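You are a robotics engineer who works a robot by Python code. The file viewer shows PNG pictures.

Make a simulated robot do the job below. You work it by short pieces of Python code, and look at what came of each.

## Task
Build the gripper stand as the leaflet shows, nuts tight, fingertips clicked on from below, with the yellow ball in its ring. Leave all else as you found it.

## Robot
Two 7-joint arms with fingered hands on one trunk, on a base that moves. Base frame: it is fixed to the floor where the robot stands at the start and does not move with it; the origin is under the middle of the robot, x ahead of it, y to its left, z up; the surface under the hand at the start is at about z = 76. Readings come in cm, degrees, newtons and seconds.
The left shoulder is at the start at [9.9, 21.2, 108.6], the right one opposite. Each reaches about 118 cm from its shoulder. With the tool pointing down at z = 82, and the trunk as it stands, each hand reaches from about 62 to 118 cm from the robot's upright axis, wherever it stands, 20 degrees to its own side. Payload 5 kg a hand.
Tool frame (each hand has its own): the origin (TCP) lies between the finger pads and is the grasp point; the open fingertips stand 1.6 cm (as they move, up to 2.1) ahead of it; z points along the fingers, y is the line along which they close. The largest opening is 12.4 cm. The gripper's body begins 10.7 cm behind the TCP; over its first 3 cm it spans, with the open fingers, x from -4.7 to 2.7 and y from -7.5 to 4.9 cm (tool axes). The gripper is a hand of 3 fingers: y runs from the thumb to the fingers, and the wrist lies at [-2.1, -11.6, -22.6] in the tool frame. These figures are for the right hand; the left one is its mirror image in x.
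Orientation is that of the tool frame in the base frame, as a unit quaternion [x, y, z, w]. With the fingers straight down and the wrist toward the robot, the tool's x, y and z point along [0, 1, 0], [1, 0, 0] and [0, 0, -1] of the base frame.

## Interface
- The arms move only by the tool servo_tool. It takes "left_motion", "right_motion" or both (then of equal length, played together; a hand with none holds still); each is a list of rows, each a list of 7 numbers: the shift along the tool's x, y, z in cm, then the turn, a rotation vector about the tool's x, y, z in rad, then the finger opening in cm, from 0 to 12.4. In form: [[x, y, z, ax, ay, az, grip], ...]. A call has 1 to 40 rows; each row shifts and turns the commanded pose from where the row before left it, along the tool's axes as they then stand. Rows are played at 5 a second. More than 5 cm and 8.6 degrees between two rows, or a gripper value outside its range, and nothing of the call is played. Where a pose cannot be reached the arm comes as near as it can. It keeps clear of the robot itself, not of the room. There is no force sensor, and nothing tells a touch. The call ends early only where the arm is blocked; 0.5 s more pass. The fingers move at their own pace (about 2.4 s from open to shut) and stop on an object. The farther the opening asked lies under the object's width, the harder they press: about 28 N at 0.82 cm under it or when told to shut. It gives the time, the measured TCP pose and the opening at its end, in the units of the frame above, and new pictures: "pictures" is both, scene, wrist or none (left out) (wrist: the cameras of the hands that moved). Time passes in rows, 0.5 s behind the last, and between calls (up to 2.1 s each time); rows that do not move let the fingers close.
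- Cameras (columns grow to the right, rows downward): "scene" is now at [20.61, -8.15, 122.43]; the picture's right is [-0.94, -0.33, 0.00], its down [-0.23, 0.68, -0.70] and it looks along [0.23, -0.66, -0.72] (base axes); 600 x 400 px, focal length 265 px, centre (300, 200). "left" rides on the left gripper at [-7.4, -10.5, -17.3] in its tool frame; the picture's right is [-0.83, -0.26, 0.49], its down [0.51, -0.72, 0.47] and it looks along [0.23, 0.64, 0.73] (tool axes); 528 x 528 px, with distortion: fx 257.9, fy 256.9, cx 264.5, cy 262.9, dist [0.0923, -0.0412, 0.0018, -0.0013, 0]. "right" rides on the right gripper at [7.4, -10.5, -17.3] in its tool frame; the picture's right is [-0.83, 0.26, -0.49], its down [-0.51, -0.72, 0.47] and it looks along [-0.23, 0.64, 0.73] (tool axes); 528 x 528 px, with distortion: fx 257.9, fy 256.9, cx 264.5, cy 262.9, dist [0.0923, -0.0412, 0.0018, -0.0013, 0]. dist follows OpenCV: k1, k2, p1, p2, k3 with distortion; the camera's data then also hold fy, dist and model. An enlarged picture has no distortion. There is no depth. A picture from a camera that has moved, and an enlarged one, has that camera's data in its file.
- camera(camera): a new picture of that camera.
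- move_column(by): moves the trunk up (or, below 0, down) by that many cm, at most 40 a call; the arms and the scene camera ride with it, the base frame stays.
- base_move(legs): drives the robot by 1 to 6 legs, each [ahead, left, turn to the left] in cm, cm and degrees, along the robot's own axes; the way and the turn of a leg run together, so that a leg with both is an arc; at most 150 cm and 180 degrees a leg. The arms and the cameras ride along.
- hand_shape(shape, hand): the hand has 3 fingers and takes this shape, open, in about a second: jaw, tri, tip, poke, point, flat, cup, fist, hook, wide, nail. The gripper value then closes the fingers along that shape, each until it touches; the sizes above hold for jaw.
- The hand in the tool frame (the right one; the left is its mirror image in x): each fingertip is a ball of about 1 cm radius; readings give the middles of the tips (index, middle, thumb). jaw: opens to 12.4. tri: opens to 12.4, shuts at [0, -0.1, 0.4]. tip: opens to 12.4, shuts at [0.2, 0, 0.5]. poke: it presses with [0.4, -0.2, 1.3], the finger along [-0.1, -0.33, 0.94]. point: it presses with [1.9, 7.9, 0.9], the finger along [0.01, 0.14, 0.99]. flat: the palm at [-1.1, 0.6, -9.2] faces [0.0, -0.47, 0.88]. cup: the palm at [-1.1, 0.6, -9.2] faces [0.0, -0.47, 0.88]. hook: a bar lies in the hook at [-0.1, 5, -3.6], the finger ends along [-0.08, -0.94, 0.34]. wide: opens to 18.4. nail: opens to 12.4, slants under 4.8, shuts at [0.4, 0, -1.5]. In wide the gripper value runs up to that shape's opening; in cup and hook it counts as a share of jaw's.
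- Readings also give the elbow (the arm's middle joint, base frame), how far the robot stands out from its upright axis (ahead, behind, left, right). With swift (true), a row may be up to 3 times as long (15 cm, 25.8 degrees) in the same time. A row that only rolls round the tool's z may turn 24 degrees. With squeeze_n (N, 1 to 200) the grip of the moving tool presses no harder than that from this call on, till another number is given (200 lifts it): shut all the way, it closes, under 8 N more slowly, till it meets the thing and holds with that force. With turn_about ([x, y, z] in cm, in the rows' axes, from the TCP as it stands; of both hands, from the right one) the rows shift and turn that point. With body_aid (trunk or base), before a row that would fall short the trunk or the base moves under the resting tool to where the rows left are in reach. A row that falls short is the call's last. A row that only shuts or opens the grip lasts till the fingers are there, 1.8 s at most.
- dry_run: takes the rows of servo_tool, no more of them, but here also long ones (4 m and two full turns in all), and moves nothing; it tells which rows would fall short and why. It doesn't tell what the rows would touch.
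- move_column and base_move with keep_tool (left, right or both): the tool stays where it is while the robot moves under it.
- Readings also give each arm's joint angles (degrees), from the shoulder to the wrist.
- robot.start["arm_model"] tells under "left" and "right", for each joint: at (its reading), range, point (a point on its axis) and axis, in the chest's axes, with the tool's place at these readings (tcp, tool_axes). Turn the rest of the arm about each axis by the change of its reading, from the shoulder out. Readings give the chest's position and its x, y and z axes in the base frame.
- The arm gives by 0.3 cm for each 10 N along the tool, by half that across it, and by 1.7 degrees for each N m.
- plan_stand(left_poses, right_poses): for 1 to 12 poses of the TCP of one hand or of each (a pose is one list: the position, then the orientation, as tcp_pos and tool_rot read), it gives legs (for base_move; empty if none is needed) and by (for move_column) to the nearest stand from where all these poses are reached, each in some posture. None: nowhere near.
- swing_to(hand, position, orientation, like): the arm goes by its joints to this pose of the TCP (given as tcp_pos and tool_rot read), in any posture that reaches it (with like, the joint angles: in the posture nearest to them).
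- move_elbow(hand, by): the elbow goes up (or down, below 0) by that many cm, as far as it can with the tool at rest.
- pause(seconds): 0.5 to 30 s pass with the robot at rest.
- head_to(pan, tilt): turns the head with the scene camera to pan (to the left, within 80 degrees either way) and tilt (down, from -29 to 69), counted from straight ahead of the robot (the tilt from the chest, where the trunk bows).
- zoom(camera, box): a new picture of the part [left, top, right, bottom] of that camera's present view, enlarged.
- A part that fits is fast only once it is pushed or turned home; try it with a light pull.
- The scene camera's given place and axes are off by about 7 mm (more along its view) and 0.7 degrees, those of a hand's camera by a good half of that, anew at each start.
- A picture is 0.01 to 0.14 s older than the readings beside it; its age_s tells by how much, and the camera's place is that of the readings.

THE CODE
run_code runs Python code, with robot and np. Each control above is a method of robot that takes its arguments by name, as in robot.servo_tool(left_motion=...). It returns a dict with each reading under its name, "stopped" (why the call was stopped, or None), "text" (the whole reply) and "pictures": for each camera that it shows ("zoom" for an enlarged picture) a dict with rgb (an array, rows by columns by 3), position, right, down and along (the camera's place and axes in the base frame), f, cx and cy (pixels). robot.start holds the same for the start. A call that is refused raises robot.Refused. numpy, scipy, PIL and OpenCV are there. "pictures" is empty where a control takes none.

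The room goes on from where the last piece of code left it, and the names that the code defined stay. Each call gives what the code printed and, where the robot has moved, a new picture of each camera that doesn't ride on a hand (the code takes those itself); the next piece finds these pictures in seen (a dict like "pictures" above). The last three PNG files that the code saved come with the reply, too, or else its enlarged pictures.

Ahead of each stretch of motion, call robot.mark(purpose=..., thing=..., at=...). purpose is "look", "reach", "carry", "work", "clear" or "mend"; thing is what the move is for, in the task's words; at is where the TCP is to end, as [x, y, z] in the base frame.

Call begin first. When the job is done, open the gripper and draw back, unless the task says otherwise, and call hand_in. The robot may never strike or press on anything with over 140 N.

Request:
begin()

```text
The code runs in /workdir/runs/start0.
clock: 0.0
left_tcp_pos: [59.92, -5.31, 104.12]
left_tool_rot: [0.707, 0.707, 0.0, 0.0]
left_width: 12.34
left_shape: jaw
left_fingertips: [[-0.86, 7.09, 0.41], [1.6, 7.18, 0.51], [0.01, -7.16, 0.19]]
left_joint angles: [125.8, 23.6, -64.1, 125.1, 65.1, -115.2, 88.0]
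left_elbow: [55.13, 37.25, 109.75]
right_tcp_pos: [52.0, -60.15, 99.14]
right_tool_rot: [0.707, 0.707, 0.001, 0.0]
right_width: 12.36
right_shape: jaw
right_fingertips: [[0.93, 7.07, 0.43], [-1.56, 7.19, 0.47], [0.03, -7.21, 0.18]]
right_joint angles: [20.1, 66.7, 54.3, 119.2, 77.4, -95.8, 9.7]
right_elbow: [7.46, -66.35, 92.6]
trunk travel left (down, up): [-27.5, 28.8]
robot x, y, heading: [-0.13, 0.33, 0.0]
stands out: [69.5, 29.7, 45.8, 74.0]
chest position: [8.28, -0.1, 109.92]
chest axes: [[0.8074, 0.0, -0.59], [0.0, 1.0, 0.0], [0.59, 0.0, 0.8074]]
head pan, tilt: [-70.9, 45.8]
at 0 s; pictures: scene
```

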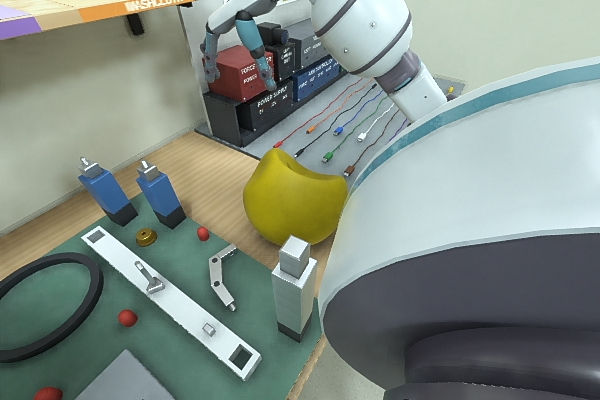

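```python
import pprint
s=robot.start
for k,v in s.items():
    if k!='pictures': print(k, v)
print(s['pictures'].keys())
from PIL import Image
def save(p,name):
    Image.fromarray(np.asarray(p['rgb']).astype(np.uint8)).save(name)
for c in ['left','right']:
    r=robot.camera(camera=c)
    p=r['pictures'][c]
    print({k:v for k,v in p.items() if k!='rgb'})
    save(p,c+'.png')
```

```text
stopped None
text clock: 0.0
left_tcp_pos: [59.92, -5.31, 104.12]
left_tool_rot: [0.707, 0.707, 0.0, 0.0]
left_width: 12.34
left_shape: jaw
left_fingertips: [[-0.86, 7.09, 0.41], [1.6, 7.18, 0.51], [0.01, -7.16, 0.19]]
left_joint angles: [125.8, 23.6, -64.1, 125.1, 65.1, -115.2, 88.0]
left_elbow: [55.13, 37.25, 109.75]
right_tcp_pos: [52.0, -60.15, 99.14]
right_tool_rot: [0.707, 0.707, 0.001, 0.0]
right_width: 12.36
right_shape: jaw
right_fingertips: [[0.93, 7.07, 0.43], [-1.56, 7.19, 0.47], [0.03, -7.21, 0.18]]
right_joint angles: [20.1, 66.7, 54.3, 119.2, 77.4, -95.8, 9.7]
right_elbow: [7.46, -66.35, 92.6]
trunk travel left (down, up): [-27.5, 28.8]
robot x, y, heading: [-0.13, 0.33, 0.0]
stands out: [69.5, 29.7, 45.8, 74.0]
chest position: [8.28, -0.1, 109.92]
chest axes: [[0.8074, 0.0, -0.59], [0.0, 1.0, 0.0], [0.59, 0.0, 0.8074]]
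head pan, tilt: [-70.9, 45.8]
clock 0.0
left_tcp_pos [59.92, -5.31, 104.12]
left_tool_rot [0.707, 0.707, 0.0, 0.0]
left_width 12.34
left_shape jaw
left_fingertips [[-0.86, 7.09, 0.41], [1.6, 7.18, 0.51], [0.01, -7.16, 0.19]]
left_joint angles [125.8, 23.6, -64.1, 125.1, 65.1, -115.2, 88.0]
left_elbow [55.13, 37.25, 109.75]
right_tcp_pos [52.0, -60.15, 99.14]
right_tool_rot [0.707, 0.707, 0.001, 0.0]
right_width 12.36
right_shape jaw
right_fingertips [[0.93, 7.07, 0.43], [-1.56, 7.19, 0.47], [0.03, -7.21, 0.18]]
right_joint angles [20.1, 66.7, 54.3, 119.2, 77.4, -95.8, 9.7]
right_elbow [7.46, -66.35, 92.6]
trunk travel left (down, up) [-27.5, 28.8]
robot x, y, heading [-0.13, 0.33, 0.0]
stands out [69.5, 29.7, 45.8, 74.0]
chest position [8.28, -0.1, 109.92]
chest axes [[0.8074, 0.0, -0.59], [0.0, 1.0, 0.0], [0.59, 0.0, 0.8074]]
head pan, tilt [-70.9, 45.8]
arm_model {'left': {'at': [125.79, 23.57, -64.11, 125.11, 65.1, -115.17, 87.99], 'range': [[-66.0, 170.0], [-23.0, 147.0], [-147.0, 147.0], [2.0, 144.0], [-164.0, 164.0], [-115.0, 115.0], [-172.0, 172.0]], 'point': [[2.0, 12.79, 0.0], [2.0, 21.17, 0.0], [12.67, 26.91, 7.69], [37.7, 37.34, 27.67], [34.34, 24.03, 32.58], [22.39, -3.13, 37.19], [27.65, -3.13, 35.6]], 'axis': [[0.0, -1.0, 0.0], [-0.5849, 0.0, 0.8111], [-0.7435, -0.3998, -0.5361], [0.6678, -0.4002, -0.6276], [0.3978, 0.9045, -0.1535], [-0.2895, -0.035, -0.9565], [-0.9571, -0.0001, 0.2897]], 'slides': [False, False, False, False, False, False, False], 'tcp': [45.04, -5.27, 25.82], 'tool_axes': [[-0.0001, 1.0, 0.0001], [0.8074, 0.0, 0.5901], [0.5901, 0.0001, -0.8074]]}, 'right': {'at': [20.14, 66.69, 54.27, 119.19, 77.42, -95.76, 9.7], 'range': [[-66.0, 170.0], [-23.0, 147.0], [-147.0, 147.0], [2.0, 144.0], [-164.0, 164.0], [-115.0, 115.0], [-172.0, 172.0]], 'point':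 [[2.0, -12.8, 0.0], [2.0, -21.17, 0.0], [3.95, -34.35, -5.33], [9.56, -66.26, -14.54], [13.16, -67.34, -0.45], [18.81, -62.31, 28.61], [24.07, -62.31, 27.02]], 'axis': [[0.0, -1.0, 0.0], [-0.9389, 0.0, -0.3443], [0.1362, -0.9184, -0.3715], [-0.9468, -0.2311, 0.224], [0.1881, 0.1676, 0.9678], [0.0487, -0.9857, 0.1612], [0.9571, -0.0001, -0.2897]], 'slides': [False, False, False, False, False, False, False], 'tcp': [41.46, -60.17, 17.24], 'tool_axes': [[0.0001, 1.0, 0.0], [0.8074, 0.0, 0.59], [0.59, 0.0, -0.8074]]}}
dict_keys(['scene', 'right', 'left'])
{'position': array([ 49.52, -12.55, 121.41]), 'right': array([-0.261 , -0.8302, -0.4925]), 'down': array([-0.7212,  0.5069, -0.4723]), 'along': array([ 0.6418,  0.2319, -0.731 ]), 'f': 257.9, 'cx': 264.5, 'cy': 262.9, 'fy': 256.9, 'dist': array([ 0.0923, -0.0412,  0.0018, -0.0013,  0.    ]), 'model': 'radial', 'age_s': 0.046}
{'position': array([ 41.36, -52.89, 116.64]), 'right': array([ 0.263 , -0.8298,  0.4922]), 'down': array([-0.721 , -0.5081, -0.4711]), 'along': array([ 0.641 , -0.2309, -0.7319]), 'f': 257.9, 'cx': 264.5, 'cy': 262.9, 'fy': 256.9, 'dist': array([ 0.0923, -0.0412,  0.0018, -0.0013,  0.    ]), 'model': 'radial', 'age_s': 0.033}
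at 0 s; pictures: left.png, right.png
```

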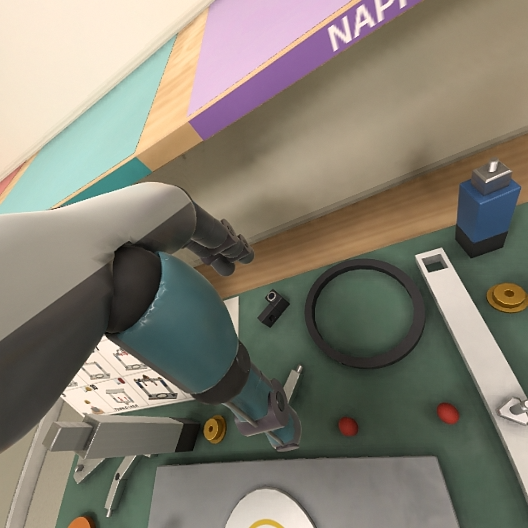

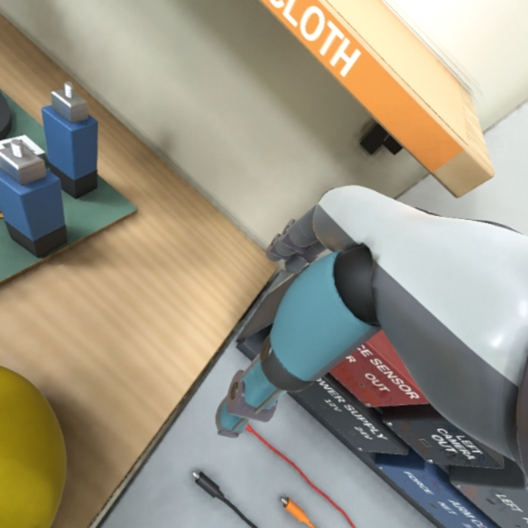

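```python
robot.mark(purpose="look", thing="the parts and the leaflet", at=[59.9,-5.3,104.1])
r=robot.head_to(pan=-5,tilt=35)
print(r['text'])
p=r['pictures']['scene']
print({k:v for k,v in p.items() if k!='rgb'})
```

```text
clock: 1.8
left_tcp_pos: [59.92, -5.31, 104.12]
left_tool_rot: [0.707, 0.707, 0.0, 0.0]
left_width: 12.34
left_shape: jaw
left_fingertips: [[-0.86, 7.09, 0.41], [1.6, 7.18, 0.51], [0.01, -7.16, 0.19]]
left_joint angles: [125.8, 23.6, -64.1, 125.1, 65.1, -115.2, 88.0]
left_elbow: [55.13, 37.25, 109.75]
right_tcp_pos: [52.0, -60.15, 99.14]
right_tool_rot: [0.707, 0.707, 0.001, 0.0]
right_width: 12.37
right_shape: jaw
right_fingertips: [[0.93, 7.07, 0.43], [-1.56, 7.19, 0.47], [0.03, -7.21, 0.18]]
right_joint angles: [20.1, 66.7, 54.3, 119.2, 77.4, -95.8, 9.7]
right_elbow: [7.46, -66.35, 92.6]
trunk travel left (down, up): [-27.5, 28.8]
robot x, y, heading: [-0.13, 0.33, 0.0]
stands out: [69.5, 29.7, 45.8, 74.0]
chest position: [8.28, -0.1, 109.92]
chest axes: [[0.8074, 0.0, -0.59], [0.0, 1.0, 0.0], [0.59, 0.0, 0.8074]]
head pan, tilt: [-5.0, 35.0]
{'position': array([ 27.23,  -0.82, 124.14]), 'right': array([-0.0869, -0.9962,  0.    ]), 'down': array([-0.5711,  0.0498, -0.8193]), 'along': array([ 0.8162, -0.0712, -0.5733]), 'f': 264.7, 'cx': 300.0, 'cy': 200.0, 'age_s': 0.018}
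at 2 s; pictures: scene
```

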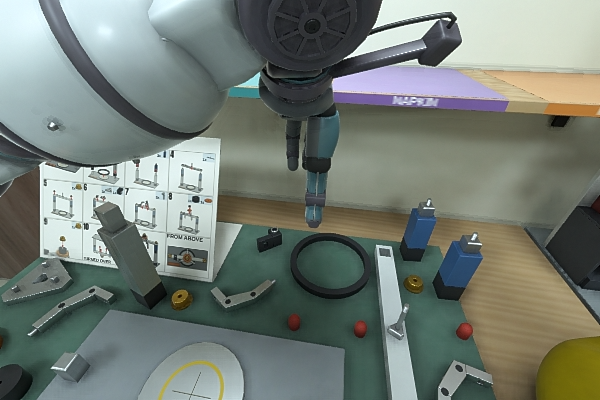

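```python
def zoom(cam,box,name):
    r=robot.zoom(camera=cam,box=box)
    p=r['pictures']['zoom']
    save(p,name)
    return p
p=zoom('scene',[30,130,240,290],'z1.png'); print(p['rgb'].shape,{k:v for k,v in p.items() if k!='rgb'})
p=zoom('left',[50,290,250,440],'z2.png')
p=zoom('scene',[230,190,510,400],'z3.png')
```

```text
(400, 600, 3) {'position': array([ 27.23,  -0.82, 124.14]), 'right': array([-0.0869, -0.9962,  0.    ]), 'down': array([-0.5711,  0.0498, -0.8193]), 'along': array([ 0.8162, -0.0712, -0.5733]), 'f': 661.7, 'cx': 712.5, 'cy': 175.0, 'age_s': 0.018}
at 2 s; pictures: z1.png, z2.png, z3.png
```

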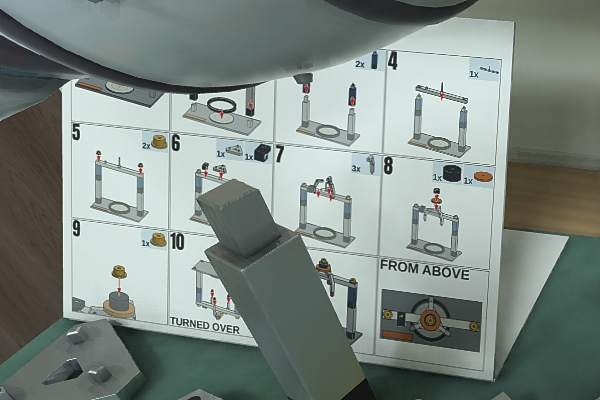

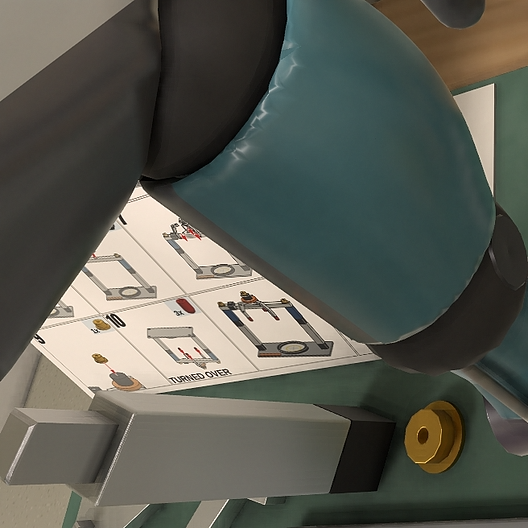

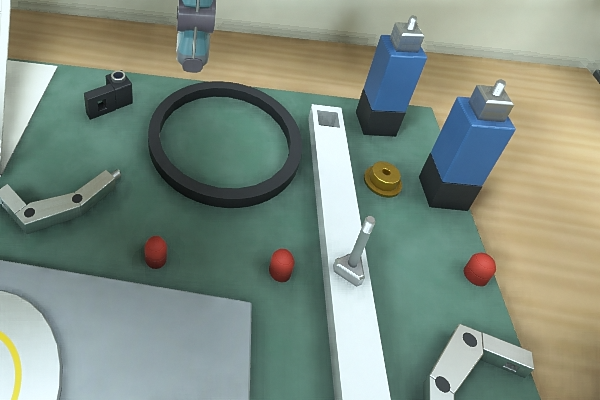

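```python
def zoomgrid(cam,boxes,name,cols=2):
    ims=[]
    for b in boxes:
        r=robot.zoom(camera=cam,box=b); ims.append(np.asarray(r['pictures']['zoom']['rgb']).astype(np.uint8))
    h,w=ims[0].shape[:2]
    rows=(len(ims)+cols-1)//cols
    G=np.zeros((rows*h,cols*w,3),np.uint8)
    for i,im in enumerate(ims):
        G[(i//cols)*h:(i//cols+1)*h,(i%cols)*w:(i%cols+1)*w]=im
    Image.fromarray(G).save(name)
zoomgrid('scene',[[35,140,125,200],[125,135,215,195],[35,175,125,235],[125,180,215,240]],'z1.png')
zoomgrid('scene',[[35,210,125,270],[130,220,220,280],[160,225,220,275],[80,170,140,220]],'z2.png')
```

```text
at 2 s; pictures: z1.png, z2.png
```

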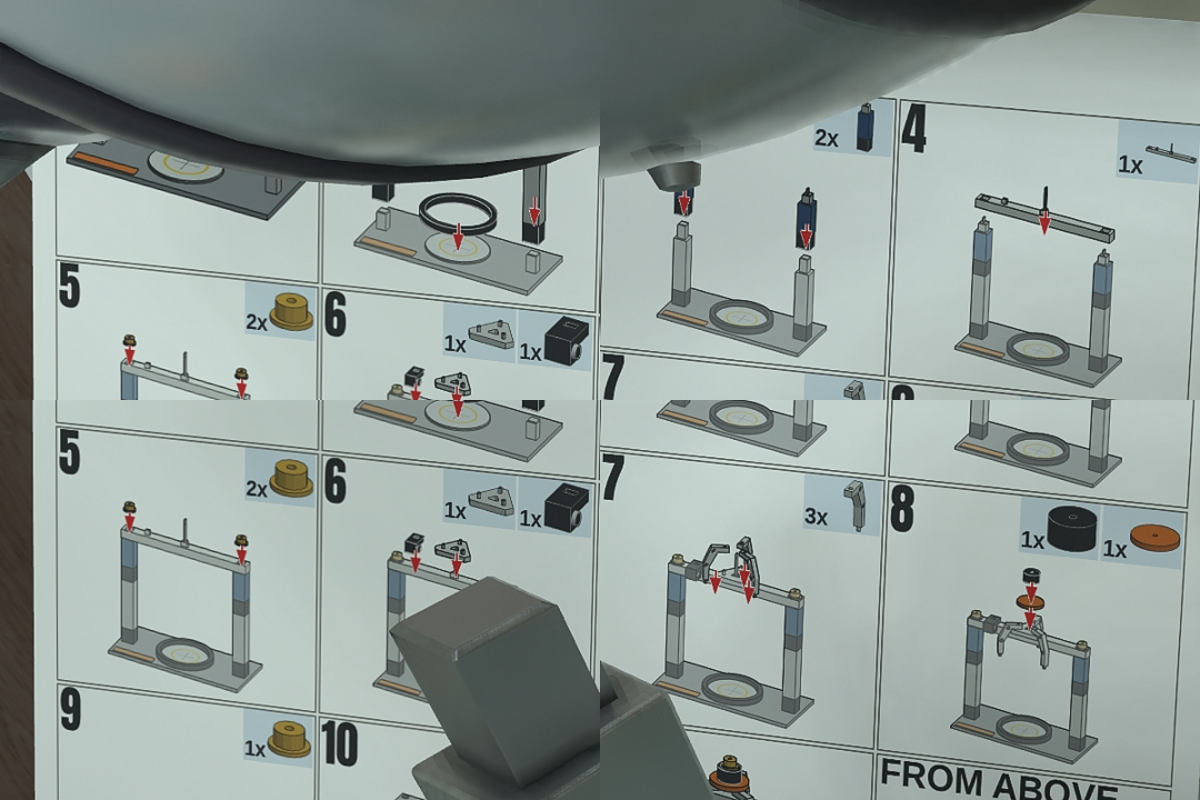

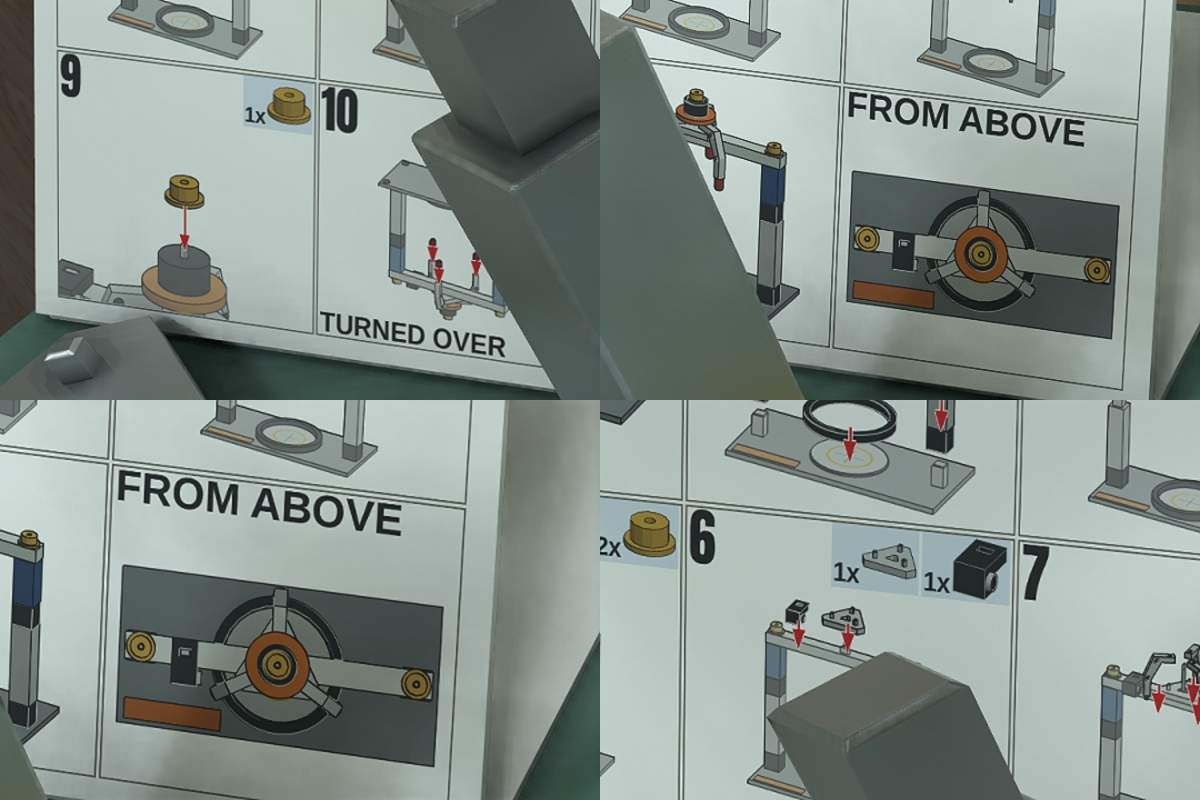

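```python
V={}
V['A']=p_A=robot.camera(camera='scene')['pictures']['scene']
r=robot.head_to(pan=5,tilt=62)
V['B']=r['pictures']['scene']
print({k:v for k,v in V['B'].items() if k!='rgb'})
```

```text
{'position': array([ 24.57,   0.59, 120.23]), 'right': array([ 0.0867, -0.9962,  0.    ]), 'down': array([-0.88  , -0.0765, -0.4689]), 'along': array([ 0.4671,  0.0406, -0.8833]), 'f': 264.7, 'cx': 300.0, 'cy': 200.0, 'age_s': 0.023}
at 3 s; pictures: scene
```

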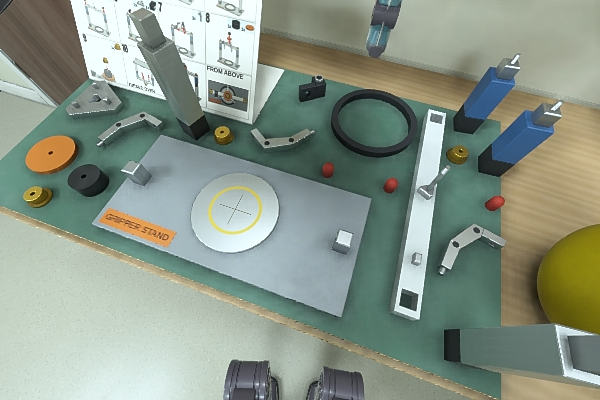

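```python
zoomgrid('scene',[[50,65,170,145],[5,125,125,215],[90,140,210,250],[185,165,305,255]],'z1.png')
zoomgrid('scene',[[200,100,320,170],[280,65,420,160],[435,45,575,180],[380,90,490,210]],'z2.png')
zoomgrid('scene',[[300,150,420,260],[370,230,470,330],[425,185,525,285],[430,290,600,400]],'z3.png')
```

```text
at 3 s; pictures: z1.png, z2.png, z3.png
```

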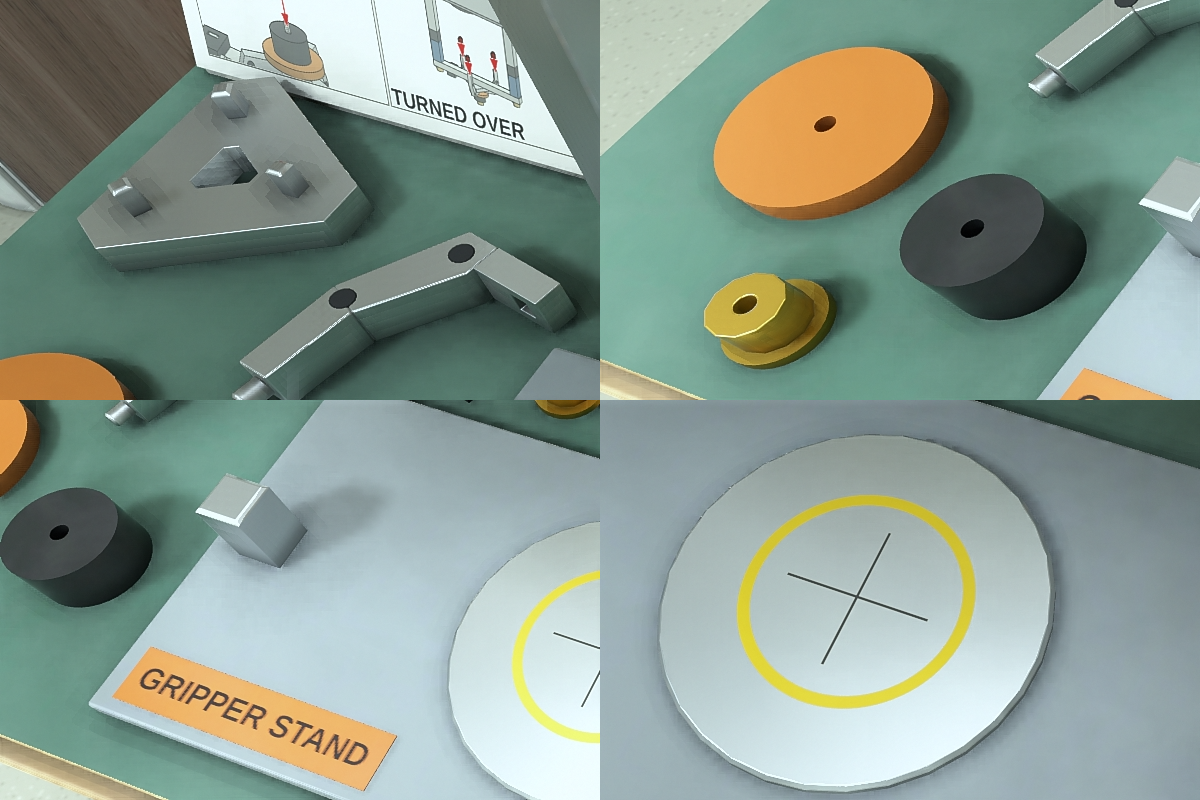

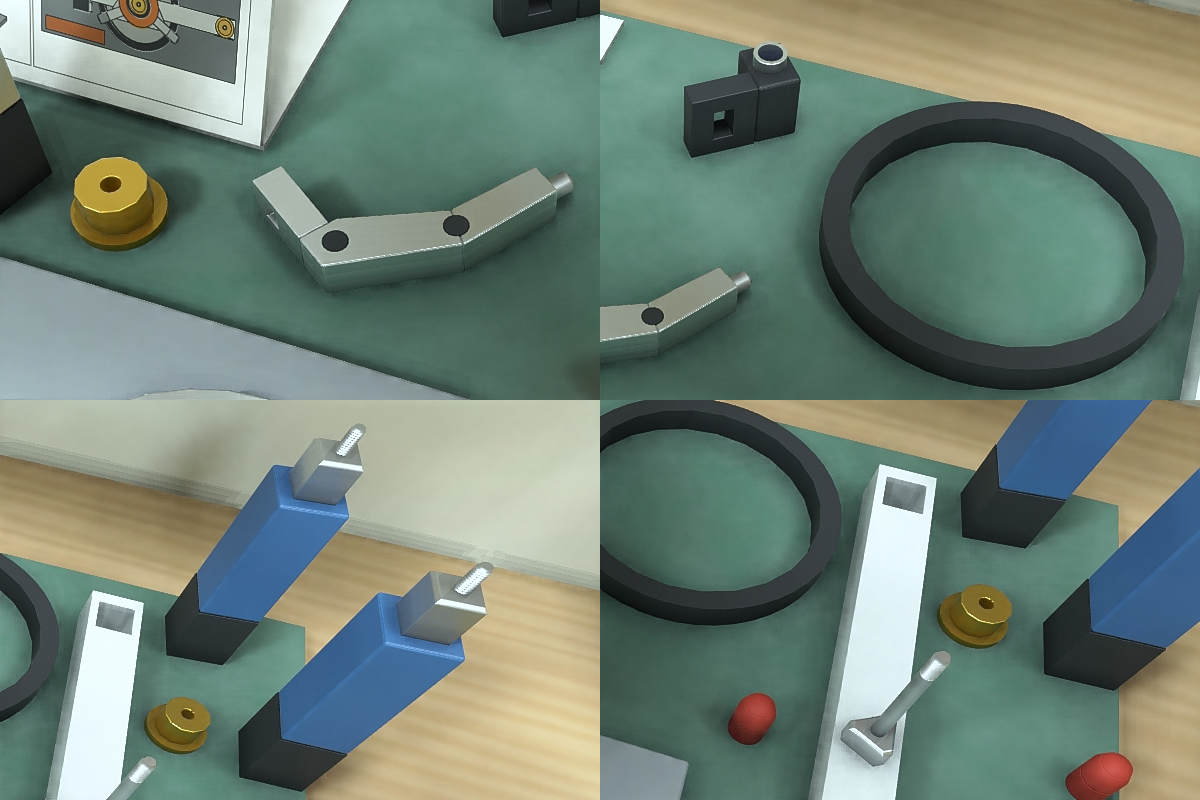

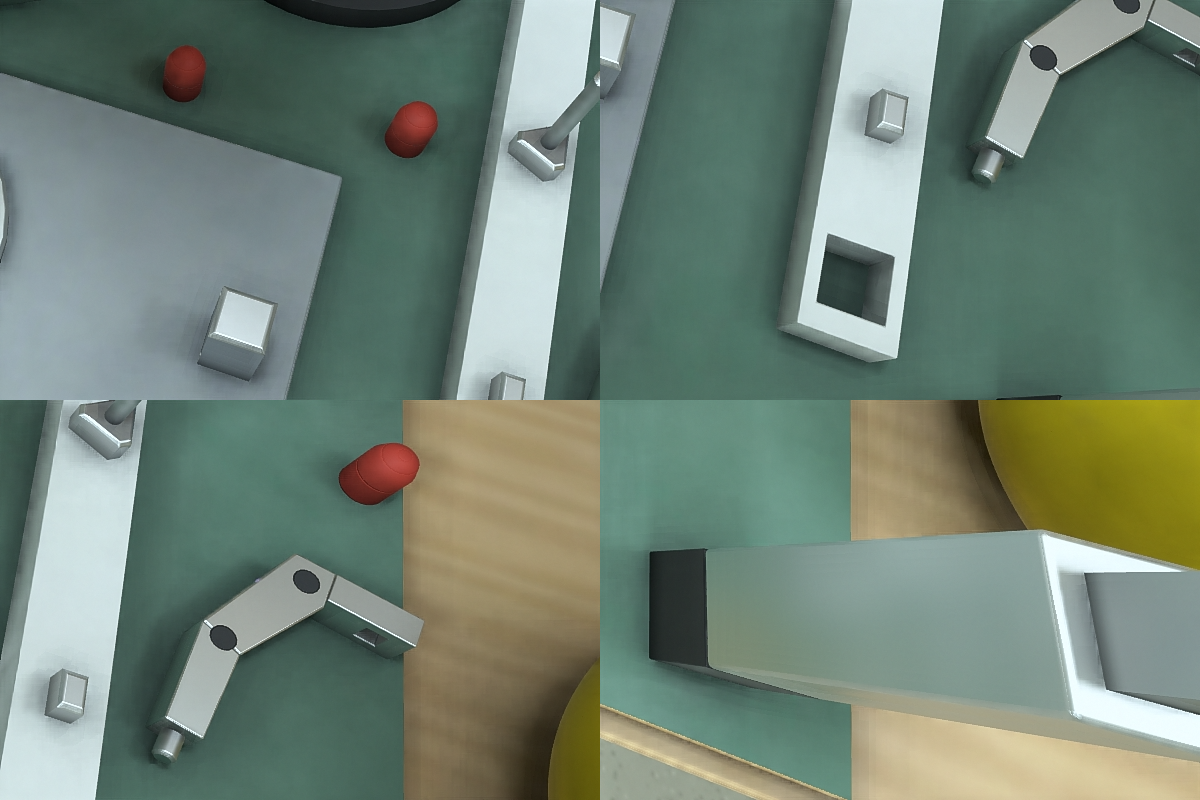

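```python
import cv2
from scipy.spatial.transform import Rotation as Rot
np.set_printoptions(precision=2,suppress=True,linewidth=160)
def ray(p,u,v):
    f=p['f']; fy=p.get('fy',f)
    if 'dist' in p and p['dist'] is not None:
        K=np.array([[f,0,p['cx']],[0,fy,p['cy']],[0,0,1.]])
        x,y=cv2.undistortPointsIter(np.array([[[u,v]]],float),K,np.array(p['dist'],float),None,None,(3,100,1e-9))[0,0]
    else:
        x,y=(u-p['cx'])/f,(v-p['cy'])/fy
    d=x*np.array(p['right'])+y*np.array(p['down'])+np.array(p['along'])
    return np.array(p['position'],float),d/np.linalg.norm(d)
def onz(p,u,v,z):
    o,d=ray(p,u,v); return o+d*(z-o[2])/d[2]
def proj(p,X):
    X=np.atleast_2d(np.array(X,float))-p['position']
    x=X@p['right']/(X@p['along']); y=X@p['down']/(X@p['along'])
    f=p['f']; fy=p.get('fy',f)
    if 'dist' in p and p['dist'] is not None:
        k1,k2,p1,p2,k3=p['dist']; r2=x*x+y*y; c=1+k1*r2+k2*r2**2+k3*r2**3
        x,y=x*c+2*p1*x*y+p2*(r2+2*x*x), y*c+p1*(r2+2*y*y)+2*p2*x*y
    return np.squeeze(np.stack([x*f+p['cx'],y*fy+p['cy']],1))
def tri(obs):
    A=np.zeros((3,3));b=np.zeros(3);R=[]
    for p,u,v in obs:
        o,d=ray(p,u,v); M=np.eye(3)-np.outer(d,d); A+=M;b+=M@o;R.append((o,M))
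    X=np.linalg.solve(A,b)
    return X,[round(float(np.linalg.norm(M@(X-o))),2) for o,M in R]
B=V['B']
pts=dict(plate_FL=(92,224),plate_BL=(161,135),plate_BR=(371,199),plate_FR=(341,316),disc=(236,208),pegL=(141,184),pegR=(341,251),
 hub=(95,102),orange=(52,156),spacer=(90,185),nut1=(38,197),nut2=(223,136),nut3=(457,156),fing1=(130,127),fing2=(283,142),fing3=(470,245),
 cam=(313,96),ring=(374,125),tip1=(328,173),tip2=(390,188),tip3=(491,205),beam_far=(437,112),beam_near=(405,318),blue1=(466,127),blue2=(492,167),grey1=(196,131),grey2=(452,345),
 leafL=(89,79),leafR=(252,126),table_edgeL=(0,212),table_edgeR=(480,400), wall=(400,66))
for k,(u,v) in pts.items(): print(k,onz(B,u,v,76.3))
```

```text
plate_FL [39.72 39.33 76.3 ]
plate_BL [61.04 33.9  76.3 ]
plate_BR [ 49.17 -10.69  76.3 ]
plate_FR [28.4  -5.35 76.3 ]
disc [45.11 14.25 76.3 ]
pegL [48.63 33.66 76.3 ]
pegR [38.6  -5.21 76.3 ]
hub [69.49 52.61 76.3 ]
orange [53.6  54.41 76.3 ]
spacer [47.55 43.42 76.3 ]
nut1 [44.15 52.   76.3 ]
nut2 [61.92 20.5  76.3 ]
nut3 [ 60.83 -28.73  76.3 ]
fing1 [62.68 41.46 76.3 ]
fing2 [61.4   7.42 76.3 ]
fing3 [ 41.59 -27.34  76.3 ]
cam [75.92  1.96 76.3 ]
ring [ 67.93 -12.07  76.3 ]
tip1 [54.33 -2.41 76.3 ]
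tip2 [ 51.91 -14.43  76.3 ]
tip3 [ 49.83 -32.88  76.3 ]
beam_far [ 73.16 -26.56  76.3 ]
beam_near [ 28.96 -15.04  76.3 ]
blue1 [ 69.09 -32.22  76.3 ]
blue2 [ 58.64 -35.22  76.3 ]
grey1 [62.81 26.68 76.3 ]
grey2 [ 25.91 -21.5   76.3 ]
leafL [77.12 57.7  76.3 ]
leafR [65.3  14.76 76.3 ]
table_edgeL [40.55 57.23 76.3 ]
table_edgeR [ 19.64 -24.07  76.3 ]
wall [ 88.86 -19.61  76.3 ]
at 3 s; pictures: none, as the robot has not moved
```

```python
import time
t=time.time()
r=robot.zoom(camera='left',box=[0,0,88,88]); p=r['pictures']['zoom']; print(time.time()-t,p['rgb'].shape,{k:v for k,v in p.items() if k!='rgb'})
r=robot.zoom(camera='left',box=[440,440,528,528]); p=r['pictures']['zoom']; print(time.time()-t,p['rgb'].shape,{k:v for k,v in p.items() if k!='rgb'})
r=robot.zoom(camera='scene',box=[0,0,100,66.667]); p=r['pictures']['zoom']; print(time.time()-t,p['rgb'].shape,{k:v for k,v in p.items() if k!='rgb'})
r=robot.zoom(camera='scene',box=[0,0,150,100]); p=r['pictures']['zoom']; print(time.time()-t,p['rgb'].shape,{k:v for k,v in p.items() if k!='rgb'})
print(r['text'][:1500]); print(r.keys())
import os; print(os.cpu_count())
```

```text
0.7092108726501465 (528, 528, 3) {'position': array([ 49.52, -12.55, 121.4 ]), 'right': array([-0.26, -0.83, -0.49]), 'down': array([-0.72,  0.51, -0.47]), 'along': array([ 0.64,  0.23, -0.73]), 'f': 1461.0, 'cx': 1474.3, 'cy': 1476.5, 'age_s': 0.048}
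1.70186448097229 (528, 528, 3) {'position': array([ 49.52, -12.55, 121.4 ]), 'right': array([-0.26, -0.83, -0.49]), 'down': array([-0.72,  0.51, -0.47]), 'along': array([ 0.64,  0.23, -0.73]), 'f': 1475.0, 'cx': -955.6, 'cy': -962.7, 'age_s': 0.048}
2.282217264175415 (400, 600, 3) {'position': array([ 24.57,   0.59, 120.23]), 'right': array([ 0.09, -1.  ,  0.  ]), 'down': array([-0.88, -0.08, -0.47]), 'along': array([ 0.47,  0.04, -0.88]), 'f': 1587.4, 'cx': 1799.1, 'cy': 1199.4, 'age_s': 0.023}
2.8705368041992188 (400, 600, 3) {'position': array([ 24.57,   0.59, 120.23]), 'right': array([ 0.09, -1.  ,  0.  ]), 'down': array([-0.88, -0.08, -0.47]), 'along': array([ 0.47,  0.04, -0.88]), 'f': 1058.8, 'cx': 1200.0, 'cy': 800.0, 'age_s': 0.023}
4.00 times; it has an f, cx and cy of its own
dict_keys(['stopped', 'text', '4.00 times; it has an f, cx and cy of its own', 'pictures'])
2
at 3 s; pictures: 033_zoom.png, 034_zoom.png, 035_zoom.png
```

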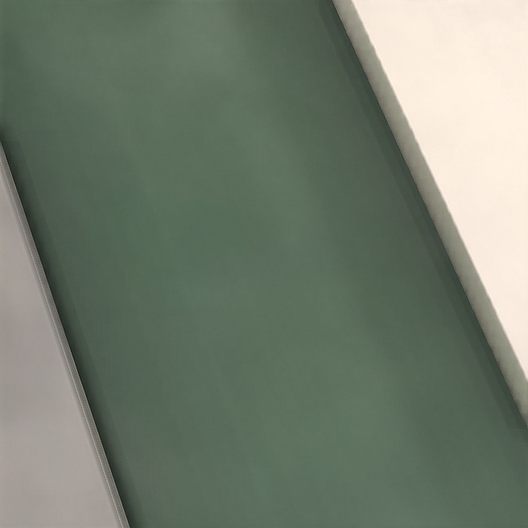

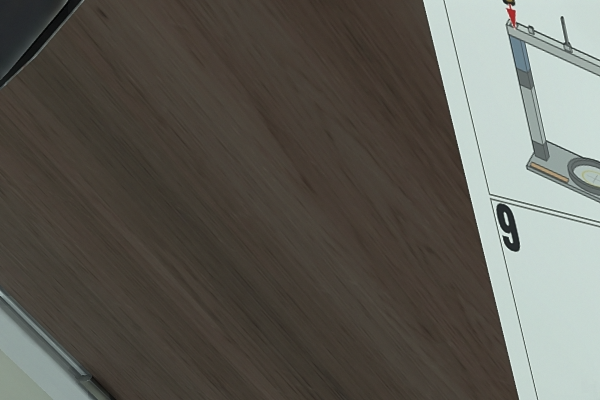

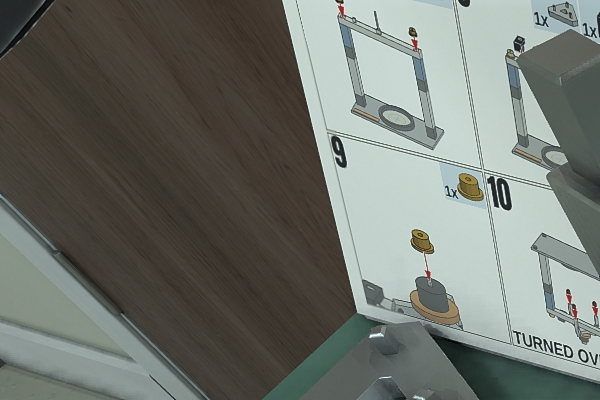

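```python
lib=r'''
import numpy as np, cv2, pickle, time
from PIL import Image
from scipy.spatial.transform import Rotation as Rot
from scipy.optimize import least_squares
from scipy.ndimage import map_coordinates, gaussian_filter
CORR={'scene':np.zeros(6),'left':np.zeros(6),'right':np.zeros(6)}
def pose(p,corr=None):
    R=np.stack([p['right'],p['down'],p['along']],1).astype(float)
    U,_,Wt=np.linalg.svd(R); R=U@Wt
    c=CORR[p['cam']] if corr is None else corr
    o=np.array(p['position'],float)+R@c[:3]; R=R@Rot.from_rotvec(np.radians(c[3:6])).as_matrix()
    if 'adj' in p:
        a=p['adj']; o=o+a[:3]; R=Rot.from_rotvec(np.radians(a[3:])).as_matrix()@R
    return o,R
def ray(p,u,v,corr=None):
    f=p['f']; fy=p.get('fy',f); o,R=pose(p,corr)
    if p.get('dist') is not None:
        K=np.array([[f,0,p['cx']],[0,fy,p['cy']],[0,0,1.]])
        x,y=cv2.undistortPointsIter(np.array([[[u,v]]],float),K,np.array(p['dist'],float),None,None,(3,100,1e-9))[0,0]
    else: x,y=(u-p['cx'])/f,(v-p['cy'])/fy
    d=R@np.array([x,y,1.]); return o,d/np.linalg.norm(d)
def onz(p,u,v,z):
    o,d=ray(p,u,v); return o+d*(z-o[2])/d[2]
def onplane(p,u,v,P,n):
    o,d=ray(p,u,v); n=np.array(n,float); return o+d*((np.array(P)-o)@n)/(d@n)
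def proj(p,X,corr=None,oR=None):
    o,R=pose(p,corr) if oR is None else oR
    one=np.ndim(X)==1
    Y=(np.atleast_2d(np.array(X,float))-o)@R
    x=Y[:,0]/Y[:,2]; y=Y[:,1]/Y[:,2]; f=p['f']; fy=p.get('fy',f)
    if p.get('dist') is not None:
        k1,k2,p1,p2,k3=p['dist']; r2=x*x+y*y; c=1+k1*r2+k2*r2**2+k3*r2**3
        x,y=x*c+2*p1*x*y+p2*(r2+2*x*x), y*c+p1*(r2+2*y*y)+2*p2*x*y
    U=np.stack([x*f+p['cx'],y*fy+p['cy']],1)
    return U[0] if one else U
def tri(obs):
    A=np.zeros((3,3));b=np.zeros(3);L=[]
    for p,u,v in obs:
        o,d=ray(p,u,v); M=np.eye(3)-np.outer(d,d); A+=M;b+=M@o;L.append((o,M))
    X=np.linalg.solve(A,b)
    return X,[round(float(np.linalg.norm(M@(X-o))),2) for o,M in L]
def save(p,name):
    Image.fromarray(np.asarray(p['rgb'] if isinstance(p,dict) else p).astype(np.uint8)).save(name)
def snap(cam):
    p=dict(robot.camera(camera=cam)['pictures'][cam]); p['cam']=cam; return p
def zoom(cam,box):
    p=dict(robot.zoom(camera=cam,box=[float(b) for b in box])['pictures']['zoom']); p['cam']=cam; return p
def mosaic(cam,box=None,S=6):
    W,H=(600,400) if cam=='scene' else (528,528)
    if box is None: box=[0,0,W,H]
    box=[max(0,box[0]),max(0,box[1]),min(W,box[2]),min(H,box[3])]
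    tw,th=W/S,H/S; ov=0.97 if cam=='scene' else 0.88
    nx=max(1,int(np.ceil((box[2]-box[0]-tw)/(tw*ov)))+1); ny=max(1,int(np.ceil((box[3]-box[1]-th)/(th*ov)))+1)
    xs=np.linspace(box[0],box[2]-tw,nx) if nx>1 else [(box[0]+box[2]-tw)/2]
    ys=np.linspace(box[1],box[3]-th,ny) if ny>1 else [(box[1]+box[3]-th)/2]
    T=[]
    for y in ys:
        for x in xs:
            x=min(max(x,0),W-tw); y=min(max(y,0),H-th)
            T.append(zoom(cam,[x,y,x+tw,y+th]))
    F=float(np.mean([t['f'] for t in T]))
    x0=min(-t['cx']/t['f'] for t in T); x1=max((W-t['cx'])/t['f'] for t in T)
    y0=min(-t['cy']/t['f'] for t in T); y1=max((H-t['cy'])/t['f'] for t in T)
    cx=-x0*F; cy=-y0*F; w=int((x1-x0)*F); h=int((y1-y0)*F)
    acc=np.zeros((h,w,3),np.float32); ws=np.zeros((h,w),np.float32)
    wt=np.minimum(np.minimum(np.arange(W),np.arange(W)[::-1])[None,:],np.minimum(np.arange(H),np.arange(H)[::-1])[:,None]).astype(np.float32)
    wt=np.clip(wt,0.01,12)
    for t in T:
        s=F/t['f']; ox=cx-s*t['cx']+0.5*s-0.5; oy=cy-s*t['cy']+0.5*s-0.5
        i0=max(0,int(ox)-1); j0=max(0,int(oy)-1); i1=min(w,int(ox+s*W)+2); j1=min(h,int(oy+s*H)+2)
        M=np.array([[s,0,ox-i0],[0,s,oy-j0]])
        a=cv2.warpAffine(np.asarray(t['rgb']).astype(np.float32),M,(i1-i0,j1-j0),flags=cv2.INTER_LINEAR,borderMode=cv2.BORDER_REPLICATE)
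        b=cv2.warpAffine(wt,M,(i1-i0,j1-j0),flags=cv2.INTER_LINEAR)
        acc[j0:j1,i0:i1]+=a*b[...,None]; ws[j0:j1,i0:i1]+=b
    p={k:np.mean([t[k] for t in T],0) for k in ('position','right','down','along')}
    p.update(rgb=(acc/np.maximum(ws,1e-6)[...,None]).clip(0,255).astype(np.uint8),f=F,cx=cx,cy=cy,cam=cam)
    return p
def crop(p,box,scale=1.):
    x0,y0,x1,y1=box; w=int((x1-x0)*scale); h=int((y1-y0)*scale)
    src=np.asarray(p['rgb']).astype(np.uint8)
    if scale<0.7: src=cv2.GaussianBlur(src,(0,0),0.4/scale)
    M=np.array([[scale,0,-x0*scale+0.5*scale-0.5],[0,scale,-y0*scale+0.5*scale-0.5]])
    q={k:v for k,v in p.items() if not k.startswith('_')}; q['rgb']=cv2.warpAffine(src,M,(w,h),flags=cv2.INTER_CUBIC)
    q['f']=p['f']*scale; q['cx']=(p['cx']-x0)*scale; q['cy']=(p['cy']-y0)*scale
    if 'fy' in p: q['fy']=p['fy']*scale
    return q
def around(p,X,size,px=500,asp=1.):
    o,R=pose(p); d=(np.array(X,float)-o)@R[:,2]; u,v=proj(p,np.array(X,float)); r=size/2*p['f']/d
    return crop(p,[u-r*asp,v-r,u+r*asp,v+r],px/(2*r))
def ticks(im,step=50):
    im=np.ascontiguousarray(im).copy(); h,w=im.shape[:2]
    for x in range(0,w,step):
        cv2.line(im,(x,0),(x,6),(255,255,0),1)
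        if x%(2*step)==0: cv2.putText(im,str(x),(x+2,16),0,0.35,(255,255,0),1)
    for y in range(0,h,step):
        cv2.line(im,(0,y),(6,y),(255,255,0),1)
        if y%(2*step)==0 and y: cv2.putText(im,str(y),(8,y+4),0,0.35,(255,255,0),1)
    return im
def sheet(ims,name,cols=2):
    ims=[np.asarray(i['rgb'] if isinstance(i,dict) else i).astype(np.uint8) for i in ims]
    h=max(i.shape[0] for i in ims); w=max(i.shape[1] for i in ims); rows=(len(ims)+cols-1)//cols
    G=np.zeros((rows*h,min(cols,len(ims))*w,3),np.uint8)
    for i,im in enumerate(ims): G[(i//cols)*h:(i//cols)*h+im.shape[0],(i%cols)*w:(i%cols)*w+im.shape[1]]=im
    Image.fromarray(G).save(name)
def draw(p,segs,col=(255,0,255),im=None):
    im=np.ascontiguousarray(np.asarray(p['rgb']).astype(np.uint8)).copy() if im is None else im
    oR=pose(p)
    for s in segs:
        s=np.array(s,float)
        if s.ndim==1:
            u=proj(p,s,oR=oR)-0.5; cv2.drawMarker(im,(int(round(u[0])),int(round(u[1]))),col,0,9,1); continue
        U=proj(p,s,oR=oR)-0.5
        if np.abs(U).max()<1e5: cv2.polylines(im,[np.round(U*16).astype(np.int32)],False,col,1,cv2.LINE_AA,4)
    return im
'''
open('lib1.py','w').write(lib); exec(lib)
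for k in V: V[k]=dict(V[k]); V[k]['cam']='scene'
V['S']=dict(robot.start['pictures']['scene']); V['S']['cam']='scene'
t=time.time()
V['Bm']=mosaic('scene'); print(time.time()-t)
V['Lm']=mosaic('left',[0,0,528,528]); print(time.time()-t)
V['Rm']=mosaic('right',[0,0,528,528],S=3); print(time.time()-t)
save(crop(V['Lm'],[0,0,V['Lm']['rgb'].shape[1],V['Lm']['rgb'].shape[0]],0.36),'z1.png')
save(crop(V['Bm'],[0,0,3600,2400],0.4),'z2.png')
```

```text
29.159767389297485
67.81777811050415
81.26073384284973
at 3 s; pictures: z1.png, z2.png
```

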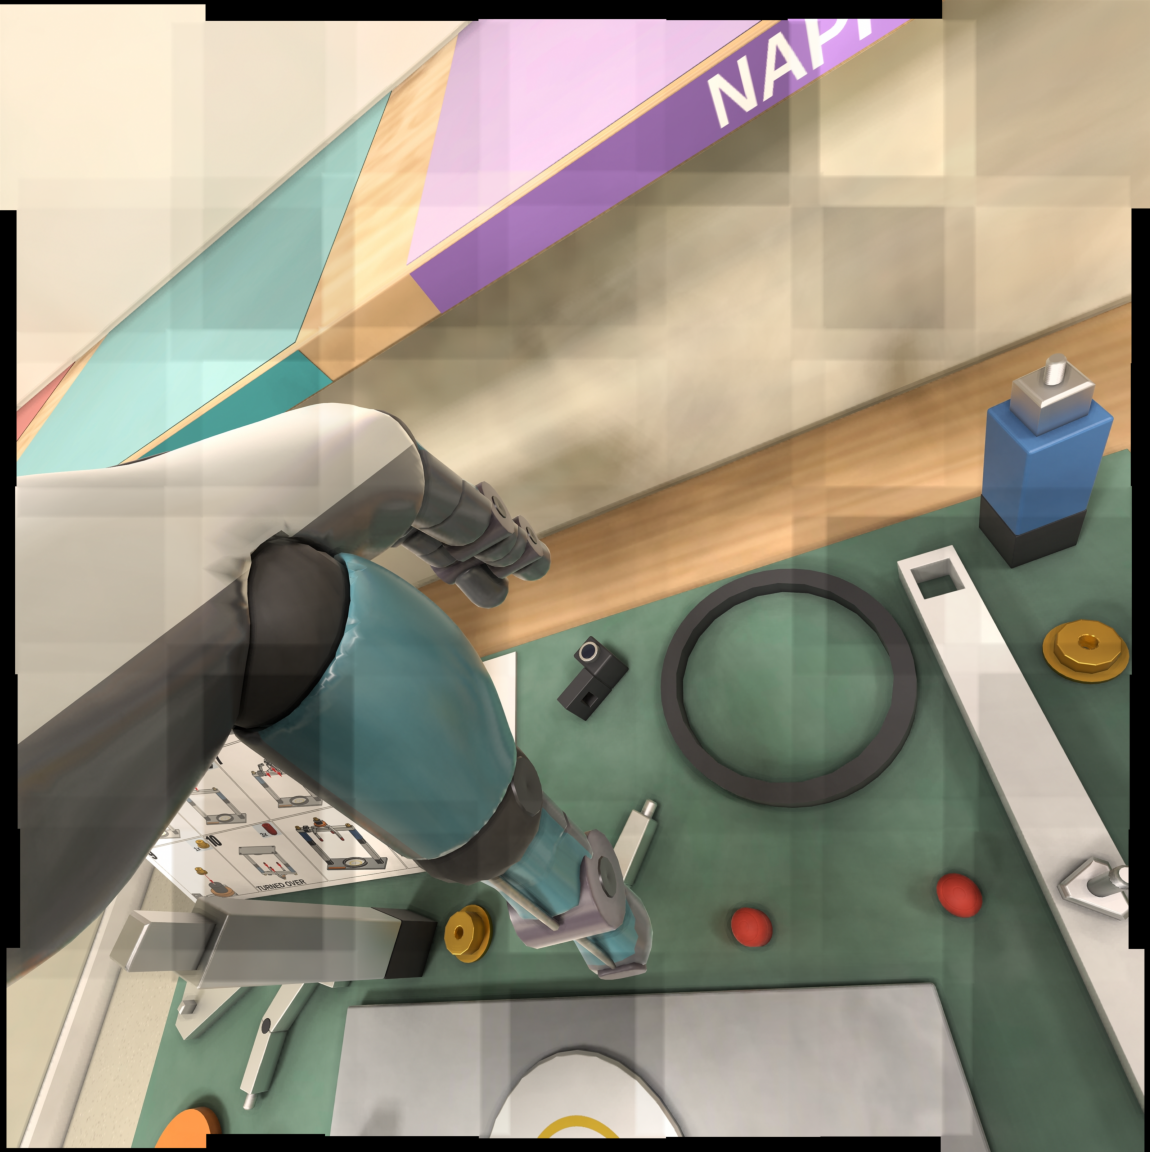

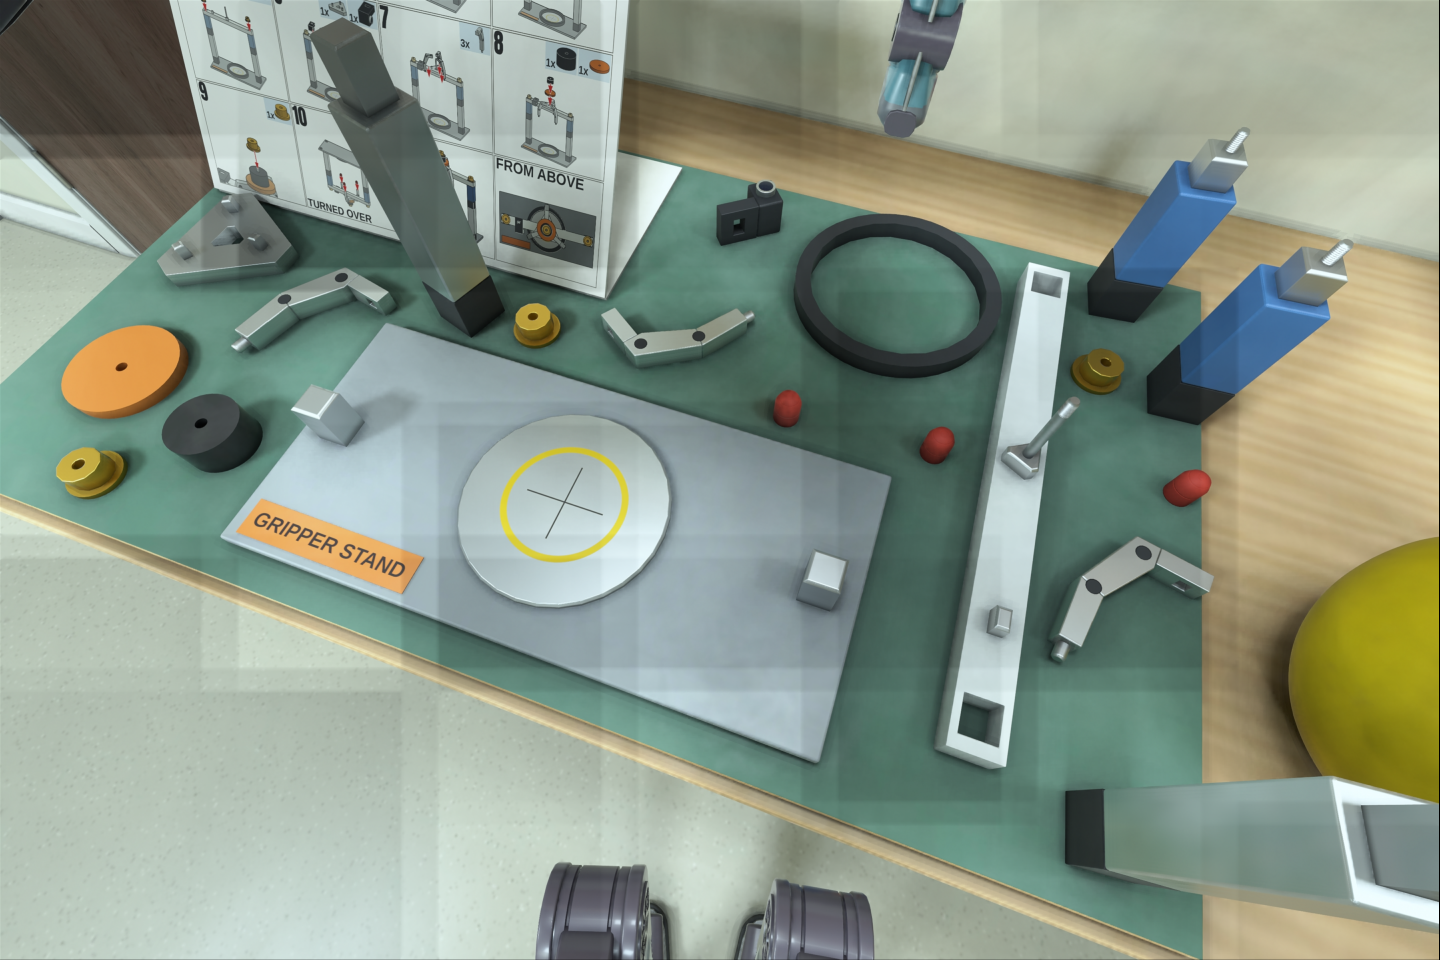

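```python
Bm,Lm,Rm=V['Bm'],V['Lm'],V['Rm']
P0=dict(plateBR=((891,477),(934,983)),plateBL=((387,323),(348,1008)),beamA=((1030,263),(899,562)),beamB=((1069,271),(952,546)),
 stud=((1245,132),(1056,362)),blue1b=((1089,315),(1012,566)),nut3=((1105,362),(1088,641)),nut2=((533,316),(458,932)),lens=((766,186),(588,651)),greytop=((338,35),(128,940)),
 joint=((284,299),(266,1025)),leafcorner=((682,168),(516,653)),matcorner=((1201,291),(1130,449)))
for k,(a,b) in P0.items():
    print(k,*tri([(Bm,a[0]/.4,a[1]/.4),(Lm,b[0]/.36,b[1]/.36)]))
print('shelf N',*tri([(V['A'],393,96),(Lm,708/.36,83/.36)]))
sheet([ticks(crop(V['A'],[220,40,600,160],3)['rgb']),ticks(crop(Rm,[0,0,Rm['rgb'].shape[1],Rm['rgb'].shape[0]],0.5)['rgb'])],'z1.png',1)
```

```text
plateBR [ 48.36 -10.43  77.78] [0.07, 0.07]
plateBL [58.89 31.88 79.18] [0.16, 0.16]
beamA [ 71.67 -23.79  78.19] [0.03, 0.03]
beamB [ 70.77 -27.15  78.33] [0.05, 0.05]
stud [ 70.58 -32.81  91.99] [0.02, 0.02]
blue1b [ 68.69 -30.17  75.16] [0.07, 0.07]
nut3 [ 61.21 -29.05  77.47] [0.13, 0.13]
nut2 [60.58 19.72 79.38] [0.2, 0.2]
lens [76.53  0.98 81.11] [0.24, 0.24]
greytop [ 61.78  25.69 100.54] [0.33, 0.33]
joint [60.22 41.02 79.76] [0.12, 0.12]
leafcorner [83.1   9.72 77.65] [0.2, 0.2]
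matcorner [ 72.49 -41.39  75.34] [0.22, 0.22]
shelf N [ 72.51 -20.44 112.99] [0.16, 0.16]
at 3 s; pictures: z1.png
```

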